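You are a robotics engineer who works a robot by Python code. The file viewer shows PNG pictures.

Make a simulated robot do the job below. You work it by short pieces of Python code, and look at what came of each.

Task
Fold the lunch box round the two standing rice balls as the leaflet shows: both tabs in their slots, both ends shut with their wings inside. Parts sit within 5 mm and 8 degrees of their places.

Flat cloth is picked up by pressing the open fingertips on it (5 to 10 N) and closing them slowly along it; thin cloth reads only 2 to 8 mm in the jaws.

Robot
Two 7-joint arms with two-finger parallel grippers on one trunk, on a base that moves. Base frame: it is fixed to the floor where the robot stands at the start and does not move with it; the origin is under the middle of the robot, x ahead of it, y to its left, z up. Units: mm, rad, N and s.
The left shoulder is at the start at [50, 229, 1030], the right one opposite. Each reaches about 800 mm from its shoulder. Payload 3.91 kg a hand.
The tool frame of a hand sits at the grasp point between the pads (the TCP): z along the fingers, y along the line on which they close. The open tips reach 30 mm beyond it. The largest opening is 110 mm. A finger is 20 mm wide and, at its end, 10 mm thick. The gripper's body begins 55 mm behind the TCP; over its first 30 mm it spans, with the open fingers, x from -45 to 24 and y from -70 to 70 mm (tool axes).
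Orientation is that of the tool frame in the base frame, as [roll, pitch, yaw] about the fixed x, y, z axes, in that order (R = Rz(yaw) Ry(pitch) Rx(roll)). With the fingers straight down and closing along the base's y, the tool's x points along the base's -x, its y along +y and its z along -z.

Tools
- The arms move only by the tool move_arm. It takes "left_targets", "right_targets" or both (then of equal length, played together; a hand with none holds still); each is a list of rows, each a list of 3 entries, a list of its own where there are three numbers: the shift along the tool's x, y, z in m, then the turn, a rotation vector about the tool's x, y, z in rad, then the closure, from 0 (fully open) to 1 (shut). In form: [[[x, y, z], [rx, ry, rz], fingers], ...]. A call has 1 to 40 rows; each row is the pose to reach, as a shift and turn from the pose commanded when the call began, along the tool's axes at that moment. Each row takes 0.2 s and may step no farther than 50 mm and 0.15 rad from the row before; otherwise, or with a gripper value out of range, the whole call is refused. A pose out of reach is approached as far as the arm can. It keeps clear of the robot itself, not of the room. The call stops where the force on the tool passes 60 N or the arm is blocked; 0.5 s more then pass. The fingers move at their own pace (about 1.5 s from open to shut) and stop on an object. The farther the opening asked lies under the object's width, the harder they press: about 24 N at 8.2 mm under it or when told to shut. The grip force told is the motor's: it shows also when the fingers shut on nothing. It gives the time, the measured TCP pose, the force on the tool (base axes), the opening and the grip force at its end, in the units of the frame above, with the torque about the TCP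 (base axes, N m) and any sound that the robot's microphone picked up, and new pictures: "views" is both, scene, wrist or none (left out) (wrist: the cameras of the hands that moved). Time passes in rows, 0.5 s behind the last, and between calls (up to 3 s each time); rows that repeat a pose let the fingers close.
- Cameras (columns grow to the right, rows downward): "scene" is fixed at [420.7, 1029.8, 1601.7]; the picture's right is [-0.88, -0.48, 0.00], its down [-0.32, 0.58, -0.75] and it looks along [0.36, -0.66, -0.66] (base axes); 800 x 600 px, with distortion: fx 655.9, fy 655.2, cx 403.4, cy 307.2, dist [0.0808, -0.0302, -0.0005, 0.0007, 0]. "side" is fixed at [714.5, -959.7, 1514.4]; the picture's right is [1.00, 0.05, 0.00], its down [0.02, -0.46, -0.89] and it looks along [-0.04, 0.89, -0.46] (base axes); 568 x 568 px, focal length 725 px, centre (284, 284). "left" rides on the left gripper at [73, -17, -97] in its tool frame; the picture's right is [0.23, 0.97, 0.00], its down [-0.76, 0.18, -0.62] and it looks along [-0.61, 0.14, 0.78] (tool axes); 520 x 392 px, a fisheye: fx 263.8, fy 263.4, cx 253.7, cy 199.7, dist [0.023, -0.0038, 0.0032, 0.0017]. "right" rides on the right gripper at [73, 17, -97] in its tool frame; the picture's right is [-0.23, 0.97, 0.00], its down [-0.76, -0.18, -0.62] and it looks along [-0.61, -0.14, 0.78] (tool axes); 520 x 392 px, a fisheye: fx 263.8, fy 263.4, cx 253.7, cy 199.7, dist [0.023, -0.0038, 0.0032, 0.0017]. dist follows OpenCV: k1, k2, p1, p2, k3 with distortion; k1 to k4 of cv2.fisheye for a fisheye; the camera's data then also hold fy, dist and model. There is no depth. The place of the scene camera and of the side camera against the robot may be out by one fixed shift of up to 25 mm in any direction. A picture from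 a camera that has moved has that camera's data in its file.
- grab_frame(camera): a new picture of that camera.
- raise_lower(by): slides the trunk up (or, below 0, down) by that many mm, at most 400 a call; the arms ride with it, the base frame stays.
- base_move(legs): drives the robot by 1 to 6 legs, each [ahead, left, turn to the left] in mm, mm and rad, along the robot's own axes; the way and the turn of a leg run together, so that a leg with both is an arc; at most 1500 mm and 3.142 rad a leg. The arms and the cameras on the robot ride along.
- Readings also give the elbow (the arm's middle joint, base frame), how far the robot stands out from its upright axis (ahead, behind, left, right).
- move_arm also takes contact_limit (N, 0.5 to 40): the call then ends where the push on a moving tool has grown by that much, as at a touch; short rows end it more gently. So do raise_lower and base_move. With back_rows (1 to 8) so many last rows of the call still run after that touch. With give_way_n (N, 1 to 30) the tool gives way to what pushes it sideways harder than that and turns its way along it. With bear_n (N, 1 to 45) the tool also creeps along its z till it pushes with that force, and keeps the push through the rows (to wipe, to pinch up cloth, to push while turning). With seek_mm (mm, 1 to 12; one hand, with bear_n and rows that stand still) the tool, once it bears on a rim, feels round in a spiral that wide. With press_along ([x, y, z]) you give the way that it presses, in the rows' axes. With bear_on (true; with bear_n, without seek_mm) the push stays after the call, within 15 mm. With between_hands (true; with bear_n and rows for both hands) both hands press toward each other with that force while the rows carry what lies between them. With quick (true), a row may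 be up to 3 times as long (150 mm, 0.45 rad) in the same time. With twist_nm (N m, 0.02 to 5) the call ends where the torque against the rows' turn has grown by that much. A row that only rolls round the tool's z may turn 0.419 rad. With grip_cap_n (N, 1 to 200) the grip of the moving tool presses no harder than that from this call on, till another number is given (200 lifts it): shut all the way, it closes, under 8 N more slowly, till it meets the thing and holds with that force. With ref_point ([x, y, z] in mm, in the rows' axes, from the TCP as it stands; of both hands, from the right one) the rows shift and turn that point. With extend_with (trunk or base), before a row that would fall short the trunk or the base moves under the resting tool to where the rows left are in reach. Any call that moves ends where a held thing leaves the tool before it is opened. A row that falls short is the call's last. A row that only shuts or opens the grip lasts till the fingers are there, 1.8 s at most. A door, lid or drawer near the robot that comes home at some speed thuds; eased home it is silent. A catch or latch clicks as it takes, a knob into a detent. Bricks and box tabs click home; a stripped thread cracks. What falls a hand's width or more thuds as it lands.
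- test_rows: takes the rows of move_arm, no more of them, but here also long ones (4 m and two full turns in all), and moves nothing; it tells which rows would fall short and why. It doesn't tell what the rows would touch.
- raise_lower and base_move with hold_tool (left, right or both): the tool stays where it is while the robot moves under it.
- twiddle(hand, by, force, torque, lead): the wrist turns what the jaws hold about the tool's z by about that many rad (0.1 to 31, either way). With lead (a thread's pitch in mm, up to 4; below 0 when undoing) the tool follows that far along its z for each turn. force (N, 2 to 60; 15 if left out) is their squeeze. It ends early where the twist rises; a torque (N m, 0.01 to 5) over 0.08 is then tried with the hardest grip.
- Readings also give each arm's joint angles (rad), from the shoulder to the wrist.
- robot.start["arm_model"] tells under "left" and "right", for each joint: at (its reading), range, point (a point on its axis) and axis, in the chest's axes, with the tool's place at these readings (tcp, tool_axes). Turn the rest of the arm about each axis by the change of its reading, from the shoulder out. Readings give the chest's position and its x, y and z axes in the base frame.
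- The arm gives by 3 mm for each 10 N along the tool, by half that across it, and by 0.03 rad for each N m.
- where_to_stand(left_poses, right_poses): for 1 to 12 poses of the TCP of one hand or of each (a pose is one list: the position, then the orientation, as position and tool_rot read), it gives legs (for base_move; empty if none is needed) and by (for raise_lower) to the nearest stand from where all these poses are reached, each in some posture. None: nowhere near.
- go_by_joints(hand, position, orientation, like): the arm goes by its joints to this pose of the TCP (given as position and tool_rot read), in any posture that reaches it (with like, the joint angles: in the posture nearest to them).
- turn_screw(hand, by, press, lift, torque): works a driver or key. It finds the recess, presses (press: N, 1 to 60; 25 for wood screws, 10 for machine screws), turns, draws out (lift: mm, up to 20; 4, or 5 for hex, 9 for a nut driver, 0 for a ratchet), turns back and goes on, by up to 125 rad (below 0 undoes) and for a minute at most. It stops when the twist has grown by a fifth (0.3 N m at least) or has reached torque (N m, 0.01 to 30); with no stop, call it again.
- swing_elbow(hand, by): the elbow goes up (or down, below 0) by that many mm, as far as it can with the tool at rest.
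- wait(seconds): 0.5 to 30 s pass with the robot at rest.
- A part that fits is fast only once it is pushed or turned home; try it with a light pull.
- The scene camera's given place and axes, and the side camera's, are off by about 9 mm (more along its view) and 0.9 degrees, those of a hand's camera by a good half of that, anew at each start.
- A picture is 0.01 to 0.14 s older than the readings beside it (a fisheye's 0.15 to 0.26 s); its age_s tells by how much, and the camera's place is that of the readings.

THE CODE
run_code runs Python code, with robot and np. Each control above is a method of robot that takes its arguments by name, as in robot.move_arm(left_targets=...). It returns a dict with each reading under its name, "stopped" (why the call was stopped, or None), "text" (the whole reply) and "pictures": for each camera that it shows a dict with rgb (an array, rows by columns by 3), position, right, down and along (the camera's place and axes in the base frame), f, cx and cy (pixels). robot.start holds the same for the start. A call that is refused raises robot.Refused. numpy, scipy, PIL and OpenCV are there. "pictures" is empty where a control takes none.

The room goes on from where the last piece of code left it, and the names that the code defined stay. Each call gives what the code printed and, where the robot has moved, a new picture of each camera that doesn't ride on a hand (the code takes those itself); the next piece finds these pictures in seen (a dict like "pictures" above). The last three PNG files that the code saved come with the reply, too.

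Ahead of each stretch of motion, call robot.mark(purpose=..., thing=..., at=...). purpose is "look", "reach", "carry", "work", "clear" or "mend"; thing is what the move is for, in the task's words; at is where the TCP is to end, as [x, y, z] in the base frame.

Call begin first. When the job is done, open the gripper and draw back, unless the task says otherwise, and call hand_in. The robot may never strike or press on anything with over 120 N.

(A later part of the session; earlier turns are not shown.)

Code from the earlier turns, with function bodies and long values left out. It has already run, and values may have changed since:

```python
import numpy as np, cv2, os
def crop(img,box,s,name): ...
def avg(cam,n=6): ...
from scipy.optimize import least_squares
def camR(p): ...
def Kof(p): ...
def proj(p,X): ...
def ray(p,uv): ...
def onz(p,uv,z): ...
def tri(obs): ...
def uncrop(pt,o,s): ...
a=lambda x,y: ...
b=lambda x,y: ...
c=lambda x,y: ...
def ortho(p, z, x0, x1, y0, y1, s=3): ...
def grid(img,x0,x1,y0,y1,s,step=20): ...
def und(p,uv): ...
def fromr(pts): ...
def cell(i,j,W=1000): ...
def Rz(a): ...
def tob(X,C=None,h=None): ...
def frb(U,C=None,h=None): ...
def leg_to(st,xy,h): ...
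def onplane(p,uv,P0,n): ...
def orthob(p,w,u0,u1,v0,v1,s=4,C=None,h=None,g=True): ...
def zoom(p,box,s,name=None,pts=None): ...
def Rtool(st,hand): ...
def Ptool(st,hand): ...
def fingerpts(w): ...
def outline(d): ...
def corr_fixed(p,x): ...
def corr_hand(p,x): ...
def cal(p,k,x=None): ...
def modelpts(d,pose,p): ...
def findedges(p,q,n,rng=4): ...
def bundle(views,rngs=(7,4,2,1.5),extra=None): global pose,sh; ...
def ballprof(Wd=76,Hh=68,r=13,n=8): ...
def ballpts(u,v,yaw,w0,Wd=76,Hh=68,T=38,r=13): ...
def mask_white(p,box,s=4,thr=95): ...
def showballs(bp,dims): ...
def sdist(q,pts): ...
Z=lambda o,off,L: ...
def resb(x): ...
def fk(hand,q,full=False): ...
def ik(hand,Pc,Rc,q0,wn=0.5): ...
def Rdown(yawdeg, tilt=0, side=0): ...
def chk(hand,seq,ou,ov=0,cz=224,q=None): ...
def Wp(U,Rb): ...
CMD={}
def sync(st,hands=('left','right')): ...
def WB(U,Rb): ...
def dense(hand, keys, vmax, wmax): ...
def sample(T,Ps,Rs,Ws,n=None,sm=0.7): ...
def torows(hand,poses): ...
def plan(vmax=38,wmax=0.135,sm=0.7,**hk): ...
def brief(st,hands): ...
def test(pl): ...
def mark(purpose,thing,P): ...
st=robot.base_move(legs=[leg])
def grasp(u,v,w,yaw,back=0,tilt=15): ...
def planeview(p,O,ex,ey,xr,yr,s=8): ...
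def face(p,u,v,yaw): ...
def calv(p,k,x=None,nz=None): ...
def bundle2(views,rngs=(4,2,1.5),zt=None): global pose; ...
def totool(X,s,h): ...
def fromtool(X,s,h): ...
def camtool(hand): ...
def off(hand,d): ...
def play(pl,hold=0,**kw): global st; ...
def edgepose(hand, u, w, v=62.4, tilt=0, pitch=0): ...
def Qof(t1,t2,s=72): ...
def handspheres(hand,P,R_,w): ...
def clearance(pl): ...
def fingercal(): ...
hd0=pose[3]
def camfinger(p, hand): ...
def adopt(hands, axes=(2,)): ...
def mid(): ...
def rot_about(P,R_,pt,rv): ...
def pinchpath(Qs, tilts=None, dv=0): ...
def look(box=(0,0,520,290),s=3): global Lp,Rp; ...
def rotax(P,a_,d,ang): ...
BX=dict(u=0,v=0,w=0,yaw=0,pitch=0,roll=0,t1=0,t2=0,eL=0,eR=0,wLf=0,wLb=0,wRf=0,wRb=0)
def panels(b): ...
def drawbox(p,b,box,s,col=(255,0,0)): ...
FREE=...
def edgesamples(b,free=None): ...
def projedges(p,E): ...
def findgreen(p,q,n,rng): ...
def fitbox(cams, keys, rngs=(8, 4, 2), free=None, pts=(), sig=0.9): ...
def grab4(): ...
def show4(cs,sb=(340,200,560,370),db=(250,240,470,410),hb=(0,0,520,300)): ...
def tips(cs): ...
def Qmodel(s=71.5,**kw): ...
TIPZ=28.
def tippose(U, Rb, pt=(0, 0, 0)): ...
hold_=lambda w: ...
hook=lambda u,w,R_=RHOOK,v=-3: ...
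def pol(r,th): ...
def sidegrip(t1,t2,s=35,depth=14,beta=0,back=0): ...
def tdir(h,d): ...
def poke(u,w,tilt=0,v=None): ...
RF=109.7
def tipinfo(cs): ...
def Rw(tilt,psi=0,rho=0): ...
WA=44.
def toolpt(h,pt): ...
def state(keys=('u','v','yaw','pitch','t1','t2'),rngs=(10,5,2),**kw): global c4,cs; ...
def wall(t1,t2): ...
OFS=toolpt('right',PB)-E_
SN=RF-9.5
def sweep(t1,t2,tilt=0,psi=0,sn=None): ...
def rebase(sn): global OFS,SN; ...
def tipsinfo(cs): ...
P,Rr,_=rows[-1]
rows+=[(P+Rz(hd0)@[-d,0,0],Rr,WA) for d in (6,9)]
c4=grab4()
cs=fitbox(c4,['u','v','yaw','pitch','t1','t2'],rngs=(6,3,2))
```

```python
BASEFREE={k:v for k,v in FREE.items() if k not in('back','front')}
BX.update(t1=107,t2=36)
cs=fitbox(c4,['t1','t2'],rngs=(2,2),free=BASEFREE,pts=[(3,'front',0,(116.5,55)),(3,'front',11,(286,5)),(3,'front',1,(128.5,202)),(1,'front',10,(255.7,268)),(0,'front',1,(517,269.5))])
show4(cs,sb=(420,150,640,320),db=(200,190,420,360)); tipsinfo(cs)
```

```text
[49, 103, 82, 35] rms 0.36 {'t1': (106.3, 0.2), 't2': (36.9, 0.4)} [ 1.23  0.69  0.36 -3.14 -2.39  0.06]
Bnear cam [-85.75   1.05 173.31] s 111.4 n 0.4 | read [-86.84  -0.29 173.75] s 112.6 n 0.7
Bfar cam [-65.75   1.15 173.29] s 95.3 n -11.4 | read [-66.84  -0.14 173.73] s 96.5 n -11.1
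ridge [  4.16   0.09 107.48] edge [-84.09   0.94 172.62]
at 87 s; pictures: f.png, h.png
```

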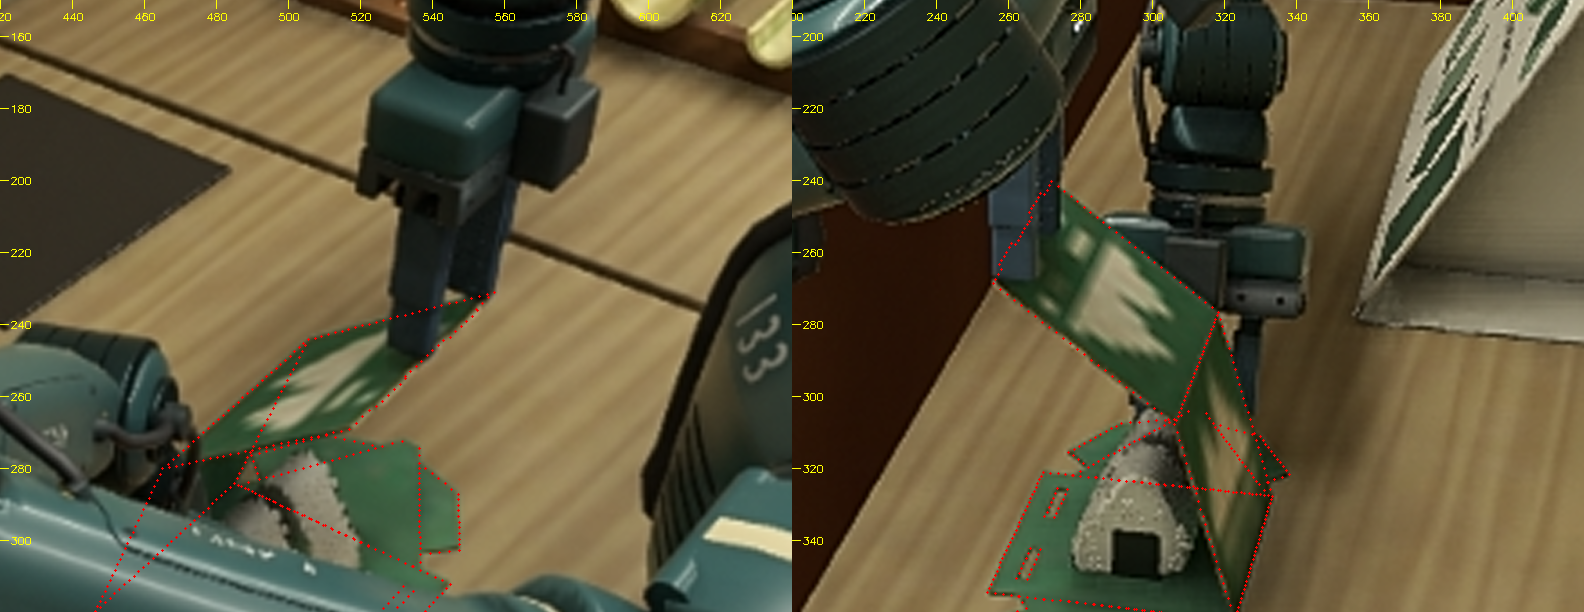

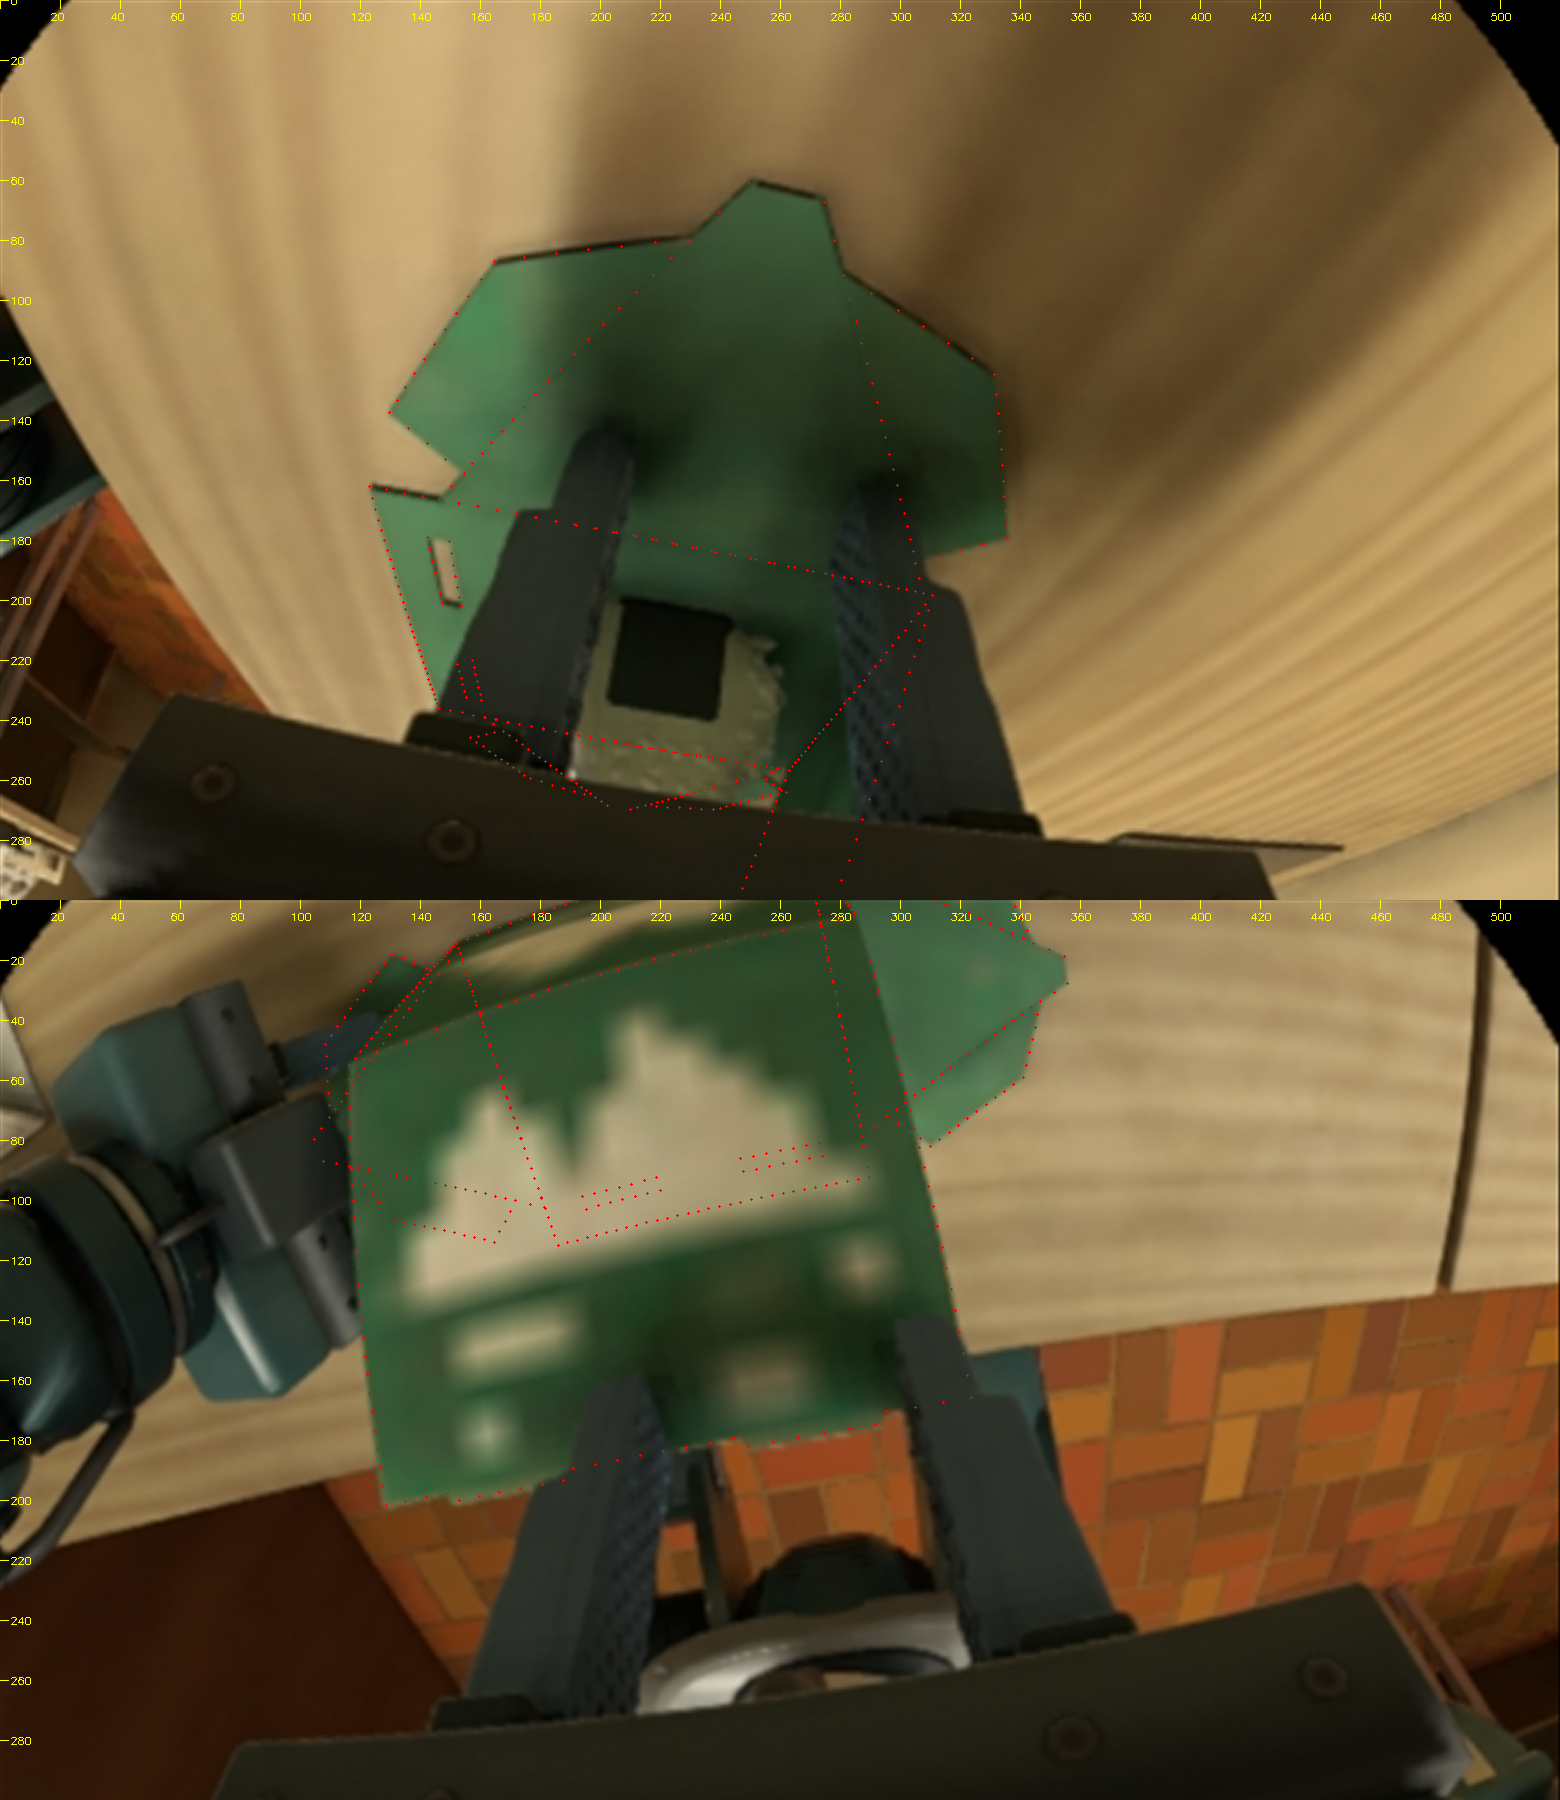

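```python
P,Rr=CMD['right']; rows=[(P+Rz(hd0)@[-5.5,0,0.3],Rr,WA)]
A_,d_,n_=wall(107,35.5); X0=A_+RF*d_-0.75*n_     # the corner, dragged along a little
base_=tob(rows[0][0])-X0; base_[1]=tob(P)[1]; print(base_)
def onedge(t1,t2):
    A_,d,n=wall(t1,t2); X=A_+RF*d-0.75*n; X[1]=0; return (frb(X+base_),Rr,WA)
rows+=[onedge(*s_) for s_ in ((107,38),(107,44),(107.5,52),(108.5,60),(109.5,66),(110,68.5))]
print(np.array([tob(r[0]) for r in rows]).round(1)[:,[0,2]].T)
pl={'right':rows}; test(pl)
mark('work',"lunch box's front wall (fold it down)",rows[-1][0])
play(pl,hold=4)
BX.update(t1=110,t2=68.5)
c4=grab4(); cs=fitbox(c4,['u','v','yaw'],rngs=(2,),free=BASEFREE); show4(cs,sb=(440,170,660,340),db=(200,210,420,380)); tipsinfo(cs)
```

```text
[  1.24 -29.62  28.41]
[[ -82.8  -85.6  -91.7  -99.5 -106.  -109.7 -110.9]
 [ 202.3  198.5  188.7  173.7  156.5  142.6  136.6]]
7 rows: every row is in reach
t=89.0 stopped=None
 right: box [-109.71  -27.77  136.29] err [ 1.23  1.86 -0.28] rot [ 0.03 -0.11 -0.13] F [-1.26  0.92  0.3 ] w 44.1 g 0.0 q [ 2.    0.35 -1.57  2.25 -1.15  1.44  1.87]
 # left_mean force: [-1.15, 4.39, 26.59]
 # right_mean force: [-0.45, 0.28, 0.32]
 # right joints allow a turn about the tool's z of: [1.92, -5.061]
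[33, 100, 76, 20] rms 0.32 {'u': (-19.8, 0.2), 'v': (0.2, 0.2), 'yaw': (-0.4, 0.1)} [ 0.21  0.52  0.31 -1.12 -1.5   1.77]
Bnear cam [-120.01   -0.84  106.02] s 117.4 n 1.5 | read [-119.97   -0.83  108.32] s 117.4 n -0.8
Bfar cam [-100.01   -0.68  105.97] s 97.4 n 1.2 | read [-99.97  -0.68 108.28] s 97.4 n -1.1
ridge [ -2.6    0.02 105.23] edge [-112.28    0.88  107.41]
at 89 s; pictures: scene, side, f.png, h.png
```

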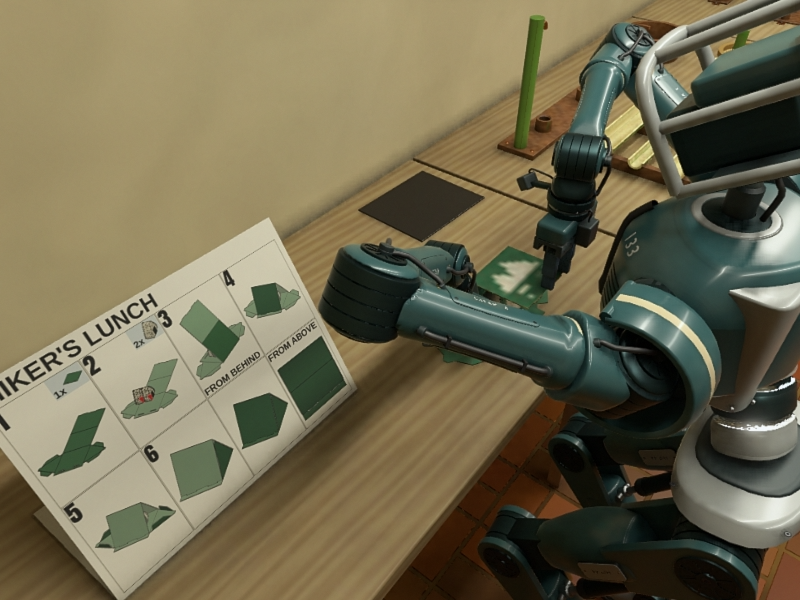

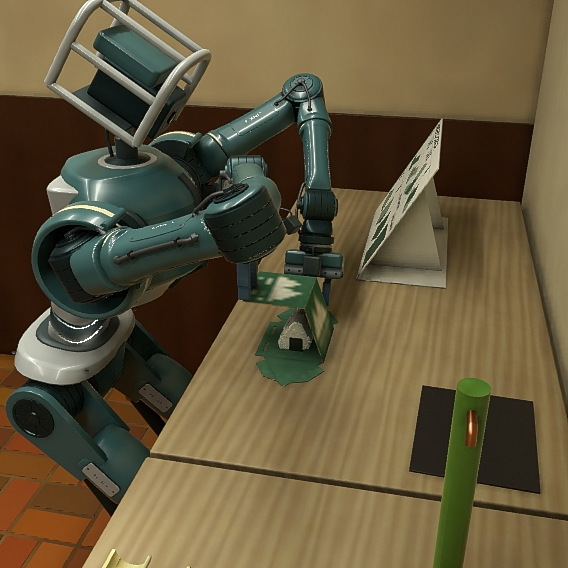

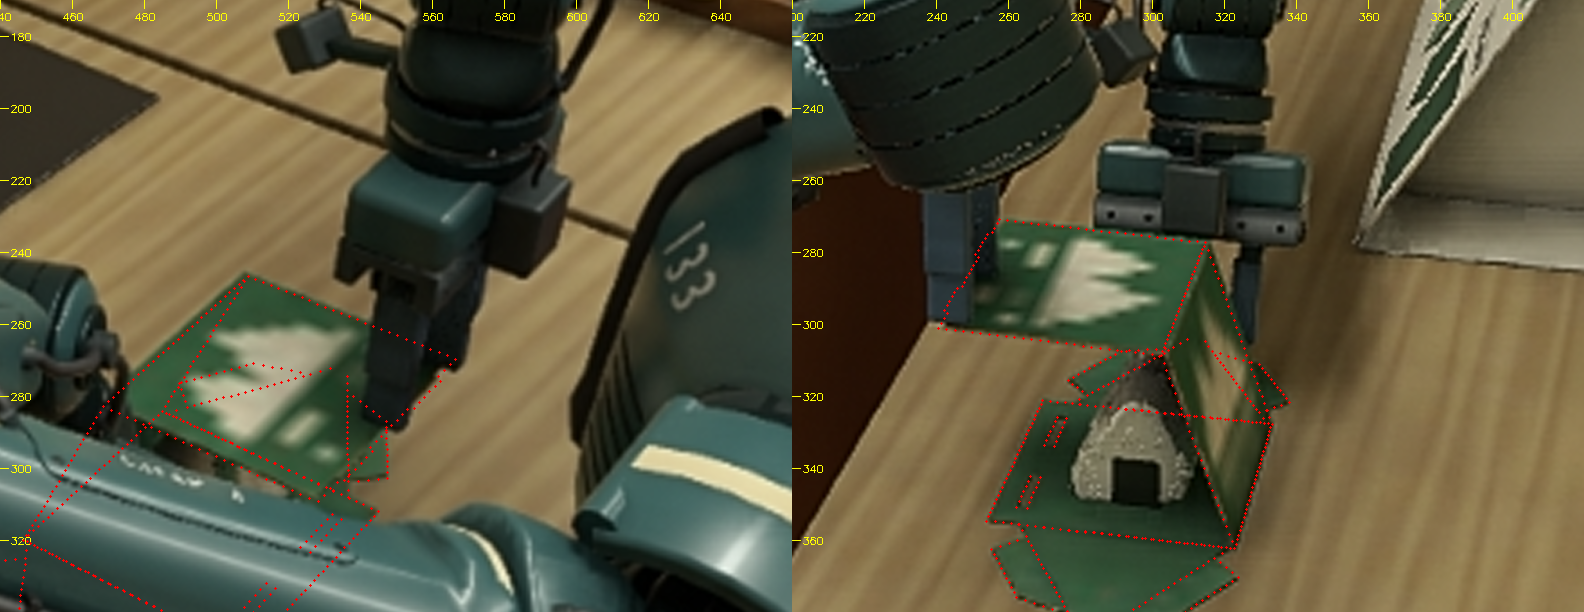

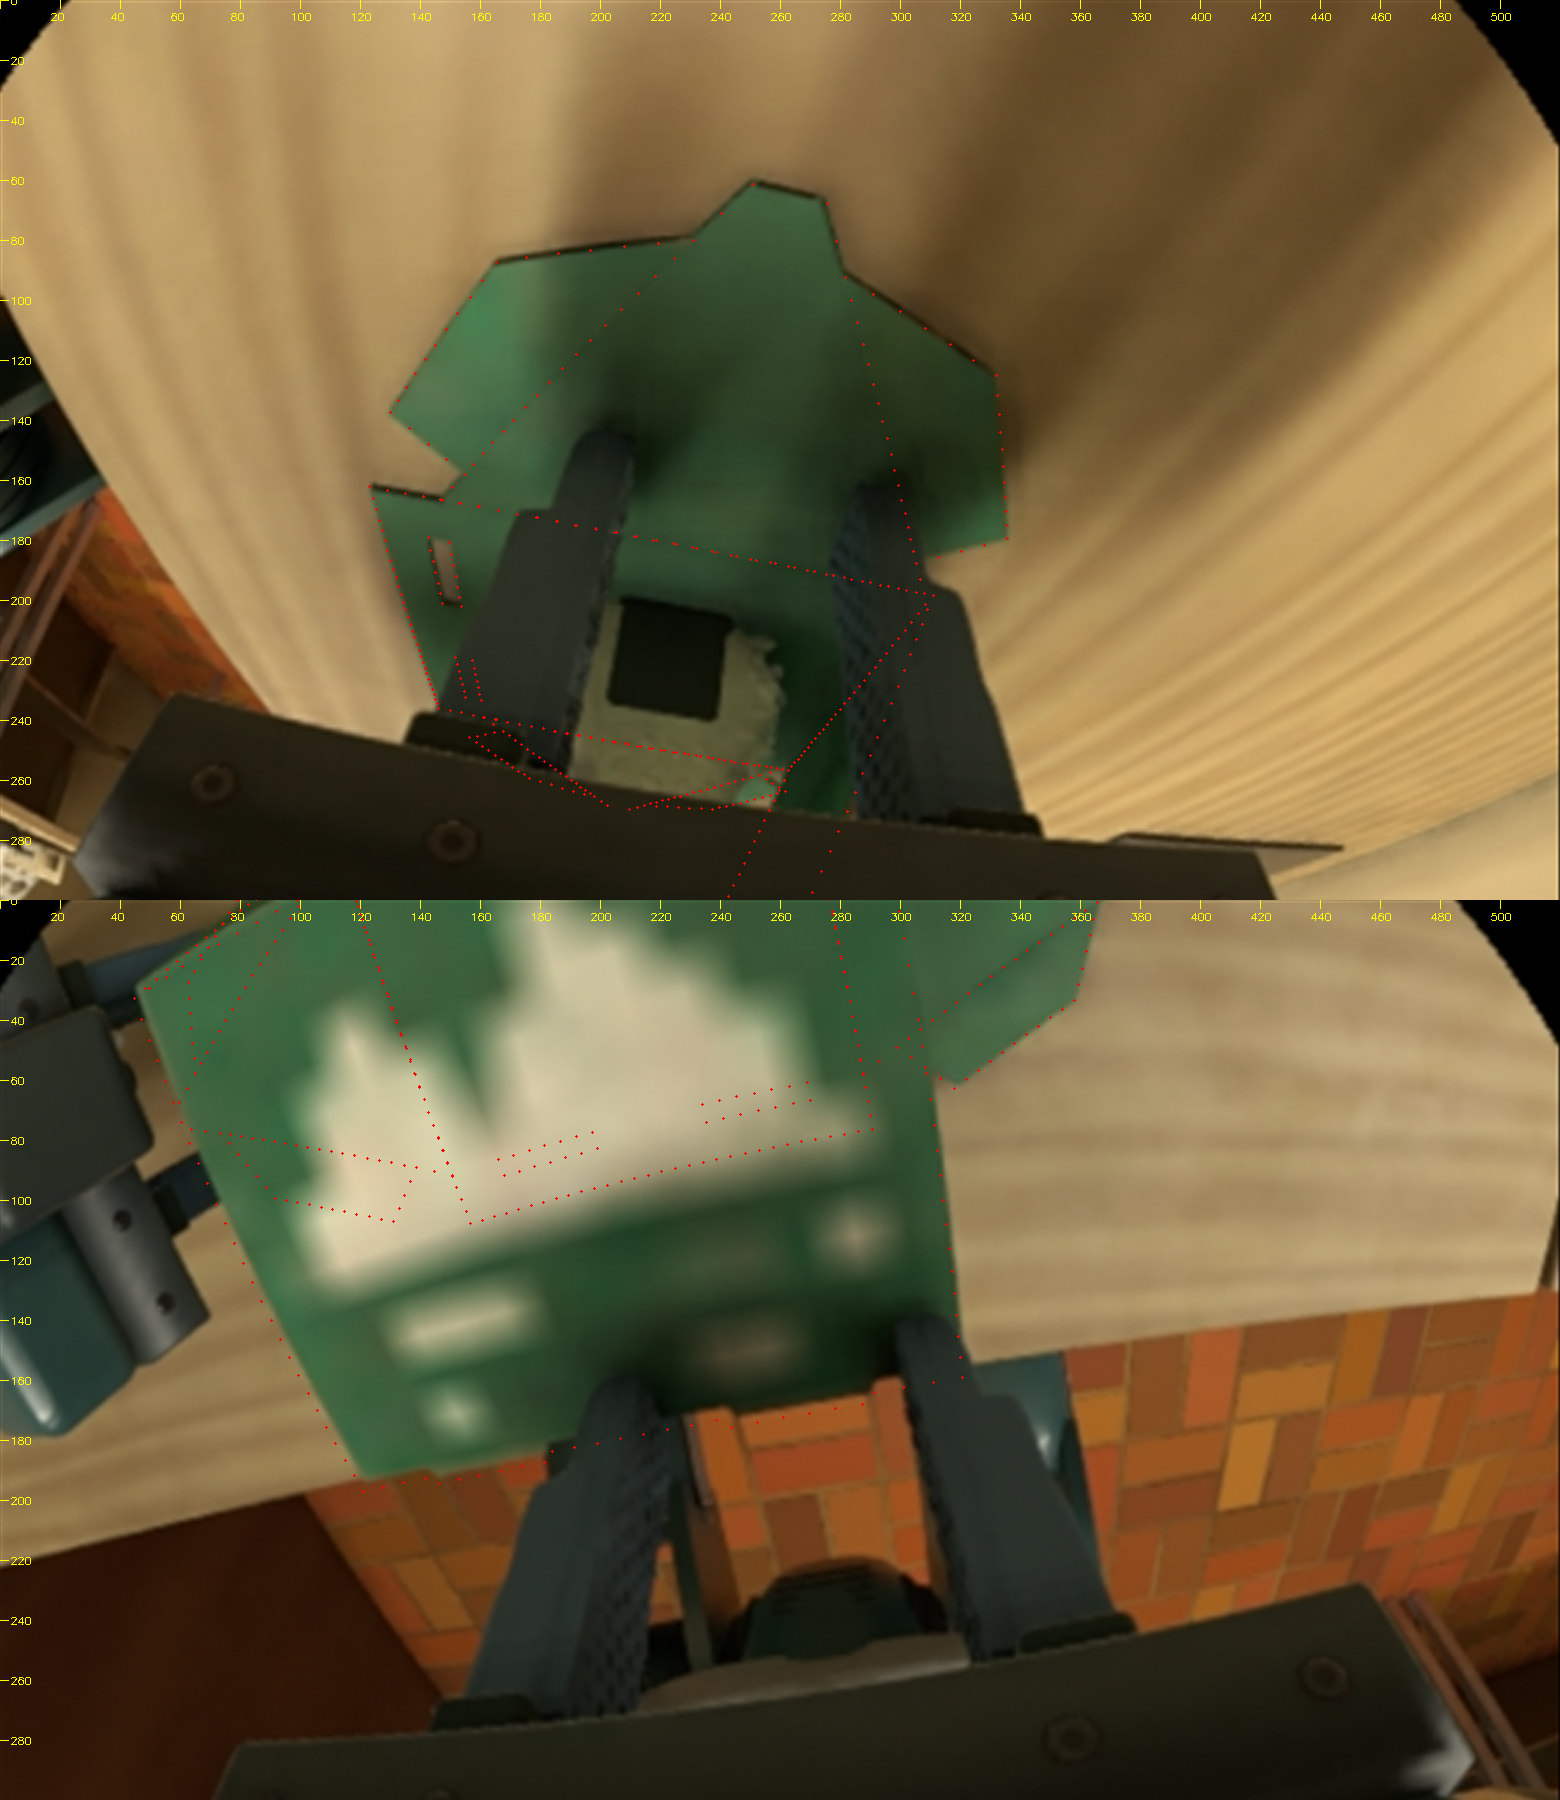

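```python
cs=fitbox(c4,['t1','t2'],rngs=(2,2),free=BASEFREE,pts=[(3,'front',0,(45.5,28.5)),(3,'front',1,(120.5,193)),(1,'front',0,(315.5,276.5)),(0,'front',11,(508,246))]); tipsinfo(cs)
A_,d_,n_=wall(BX['t1'],BX['t2']); FAR=(10,-27,0)
SF=float((tob(fromtool([10,-27,TIPZ],st,'right'))-A_)@d_); print('s far',SF)
def setfar(sf):
    global SF,FO
    SF=sf; A_,d,n=wall(BX['t1'],BX['t2']); FO=tob(CMD['right'][0])-(A_+SF*d-0.75*n)*[1,0,1]
def onfar(t1,t2):
    A_,d,n=wall(t1,t2); return (frb((A_+SF*d-0.75*n)*[1,0,1]+FO),CMD['right'][1],WA)
def tabtip(t1,t2):
    A_,d,n=wall(t1,t2); return (A_+(RF+2)*d)[[0,2]]
def solve_tab(u,w):
    return least_squares(lambda x: tabtip(*x)-[u,w],[120,115]).x
setfar(SF)
seq=[(110.5,72),(113,77),(117,82),(121,87),(123.7,92),(124,97),(123,102),(121.3,107),(119.6,111),tuple(solve_tab(-85,8))]
print(np.array([np.r_[s_,tabtip(*s_)] for s_ in seq]))
rows=[onfar(*s_) for s_ in seq]; pl={'right':rows}; test(pl); clearance(pl)
mark('work',"lunch box's front wall (bring the tabs to the slots)",rows[-1][0])
play(pl,hold=4)
BX.update(t1=seq[-1][0],t2=seq[-1][1])
c4=grab4(); cs=fitbox(c4,['u','v','yaw'],rngs=(2,),free=BASEFREE); show4(cs,sb=(440,200,660,370),db=(200,230,420,400)); tipsinfo(cs)
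zoom(cs[2],(90,140,220,270),10,'z.png')
```

```text
[33, 100, 81, 20] rms 0.34 {'t1': (109.2, 0.2), 't2': (69.7, 0.4)} [ 0.69  0.74  0.44 -1.76 -0.5   1.34]
Bnear cam [-120.45   -0.21  107.  ] s 119.4 n 0.4 | read [-119.97   -0.83  108.32] s 118.9 n -0.9
Bfar cam [-100.45   -0.01  106.95] s 99.4 n 0.2 | read [-99.97  -0.68 108.28] s 98.9 n -1.2
ridge [ -1.06   0.01 105.79] edge [-110.75    0.86  107.27]
s far 98.92263289702399
[[ 110.5    72.   -115.06   99.31]
 [ 113.     77.   -117.85   82.98]
 [ 117.     82.   -120.33   62.74]
 [ 121.     87.   -119.97   42.92]
 [ 123.7    92.   -116.35   27.41]
 [ 124.     97.   -110.37   19.03]
 [ 123.    102.   -103.42   14.44]
 [ 121.3   107.    -95.95   11.81]
 [ 119.6   111.    -89.7    10.6 ]
 [ 119.14  114.01  -85.      8.  ]]
10 rows: every row is in reach
hand-hand 48.0 9 leaflet 125.0 0 table 68.0 q {'left': array([ 2.15,  0.68, -2.32,  2.24, -1.29,  0.7 ,  2.84]), 'right': array([ 1.86,  0.32, -1.79,  2.25, -1.43,  1.31,  1.87])}
t=91.9 stopped=None
 right: box [-88.95 -27.87  46.69] err [ 0.04  1.75 -0.73] rot [-0.09 -0.06 -0.07] F [ 0.41 -0.04  1.  ] w 44.1 g 0.0 q [ 1.86  0.32 -1.8   2.25 -1.43  1.29  1.87]
 # left_mean force: [-0.85, 4.29, 26.37]
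 # right_mean force: [-0.49, 0.14, 0.37]
 # right joints allow a turn about the tool's z of: [2.094, -4.887]
[15, 65, 59, 58] rms 0.41 {'u': (-19.7, 0.2), 'v': (0.2, 0.3), 'yaw': (-0.4, 0.1)} [ 0.63  0.56  0.28 -1.5  -0.19 -0.35]
Bnear cam [-98.21  -0.4   17.45] s 112.0 n -16.3 | read [-99.15  -0.99  18.65] s 111.6 n -17.8
Bfar cam [-78.21  -0.26  17.42] s 100.2 n -0.3 | read [-79.15  -0.86  18.63] s 99.7 n -1.7
ridge [-18.44   0.19  97.81] edge [-83.67   0.67   9.61]
at 92 s; pictures: scene, side, f.png, h.png, z.png
```

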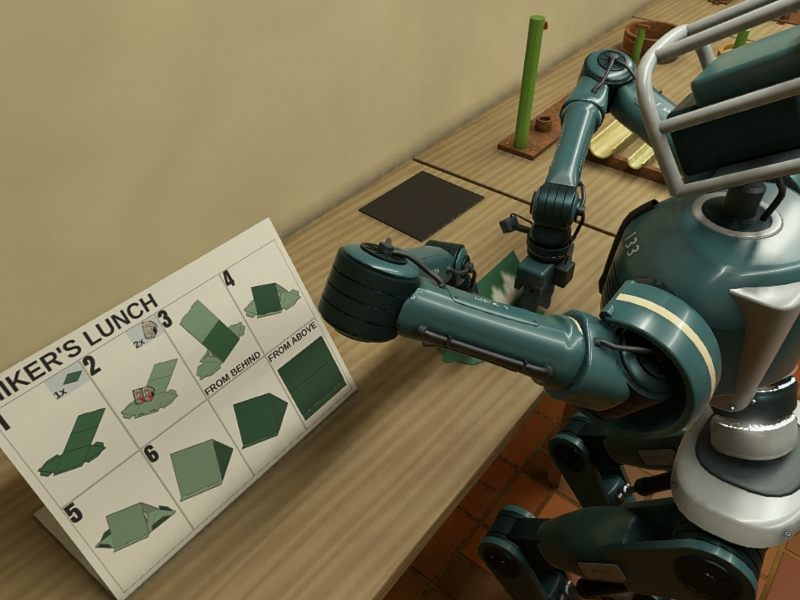

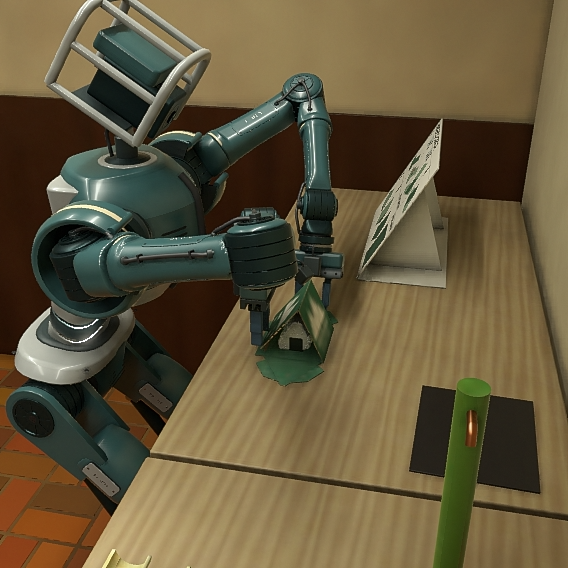

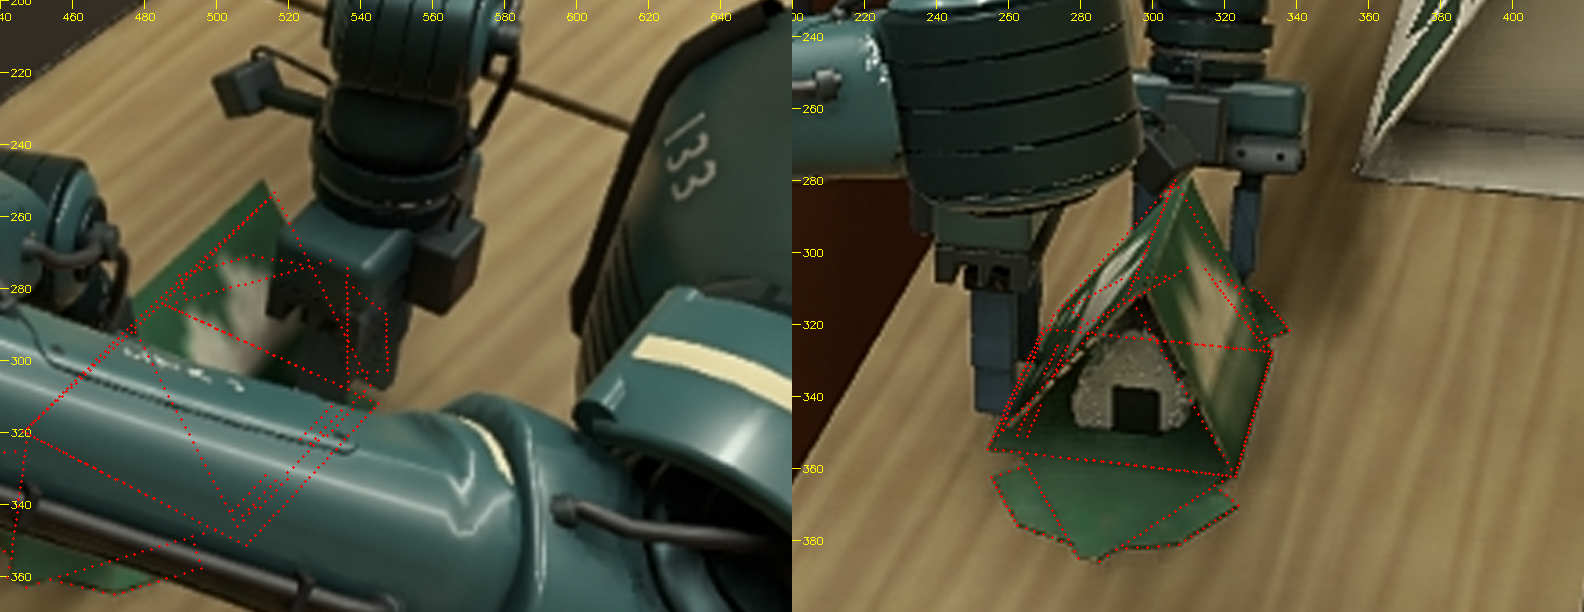

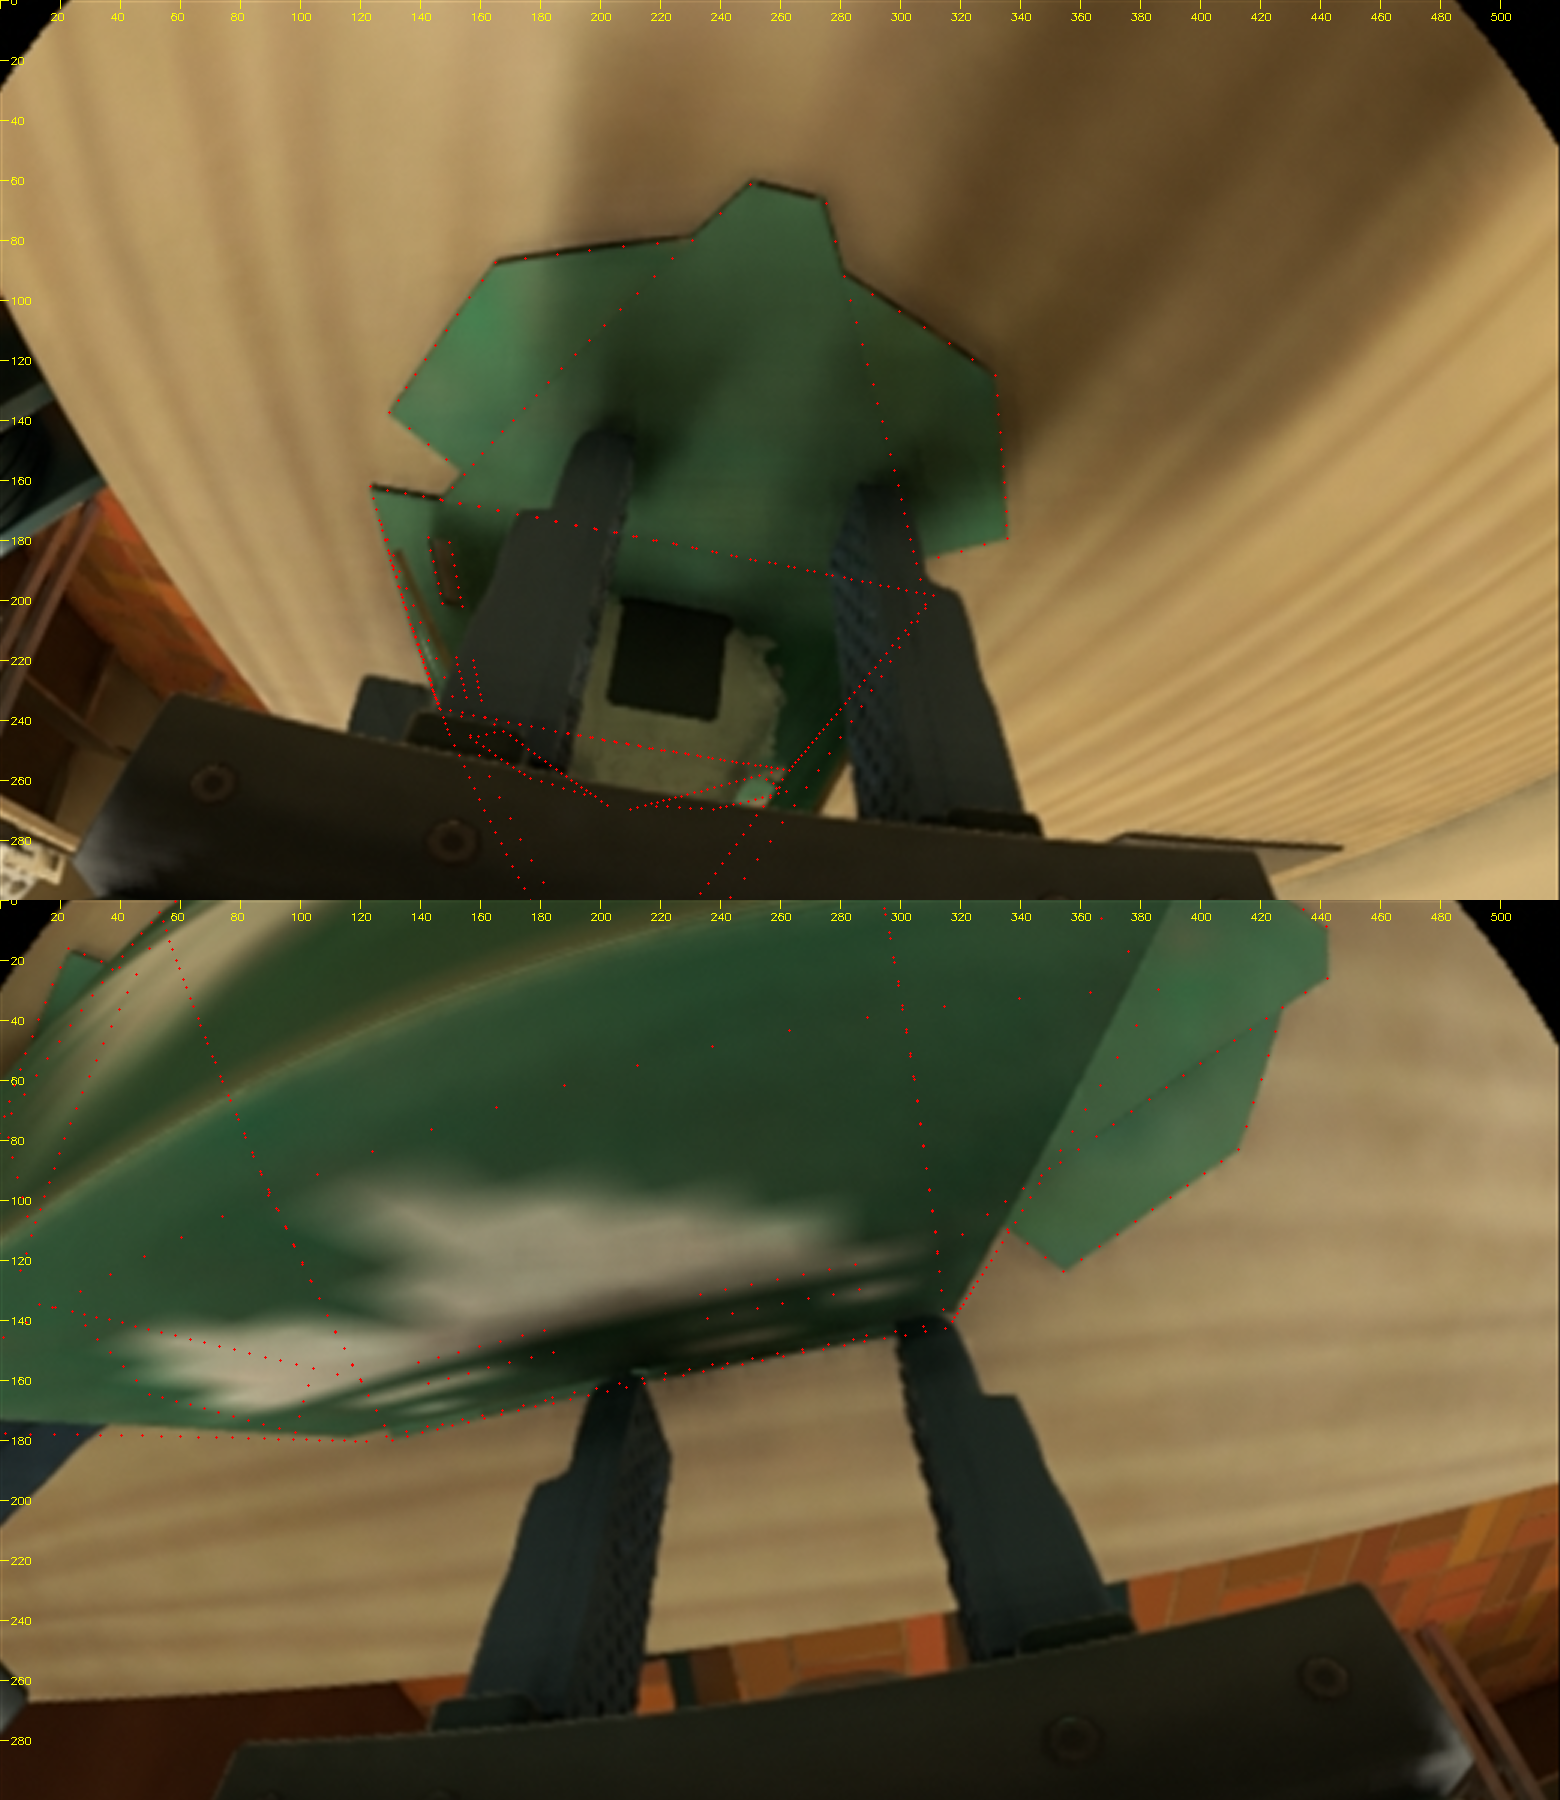

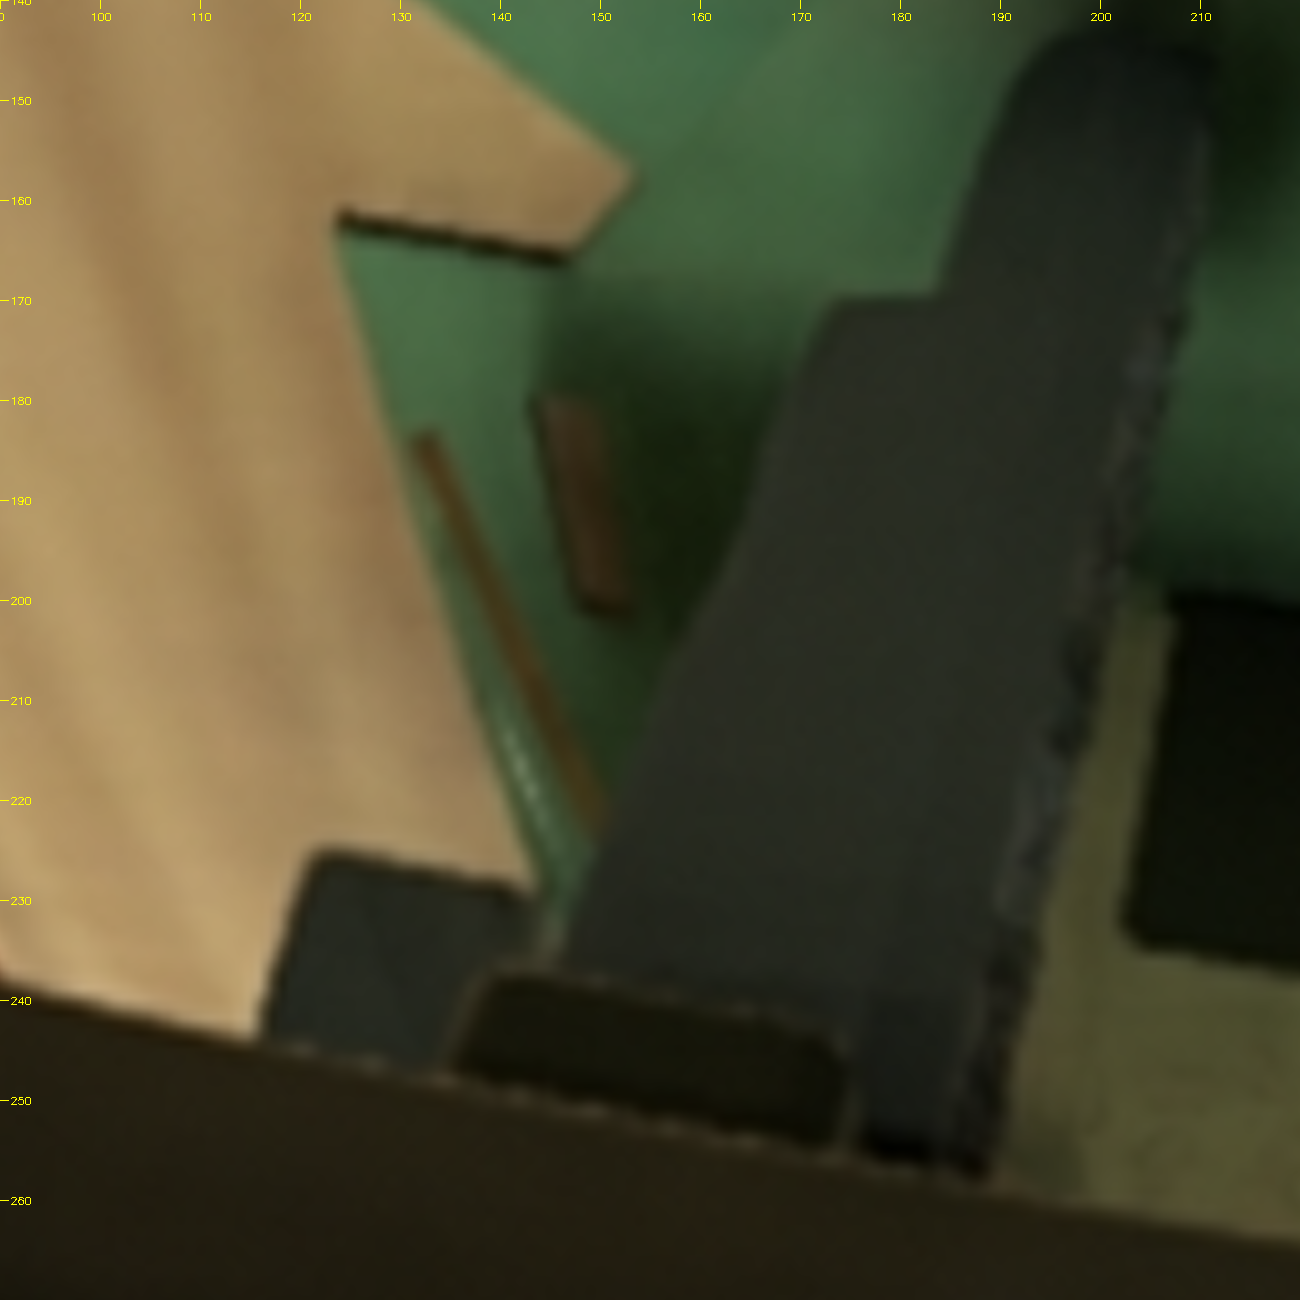

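```python
import inspect
c4=grab4()
cs=fitbox(c4,['t1','t2'],rngs=(2,2),free=BASEFREE,pts=[(2,'front',1,(132.5,183.3)),(0,'front',11,(513,250)),(1,'front',0,(310,277.5)),(1,'front',11,(297,308.5))])
tipsinfo(cs); print(tabtip(BX['t1'],BX['t2']))
show4(cs)
```

```text
[15, 65, 65, 60] rms 0.44 {'t1': (114.8, 0.2), 't2': (117.2, 0.2)} [ 0.95  0.72  0.42 -1.66 -0.12 -0.35]
Bnear cam [-98.22  -0.27  17.48] s 120.0 n -17.5 | read [-99.15  -0.99  18.65] s 119.6 n -19.0
Bfar cam [-78.22  -0.12  17.46] s 107.7 n -1.7 | read [-79.15  -0.86  18.63] s 107.4 n -3.2
ridge [-10.97   0.13 101.67] edge [-78.06   0.63  14.87]
[-79.29  13.29]
at 92 s; pictures: f.png, h.png
```

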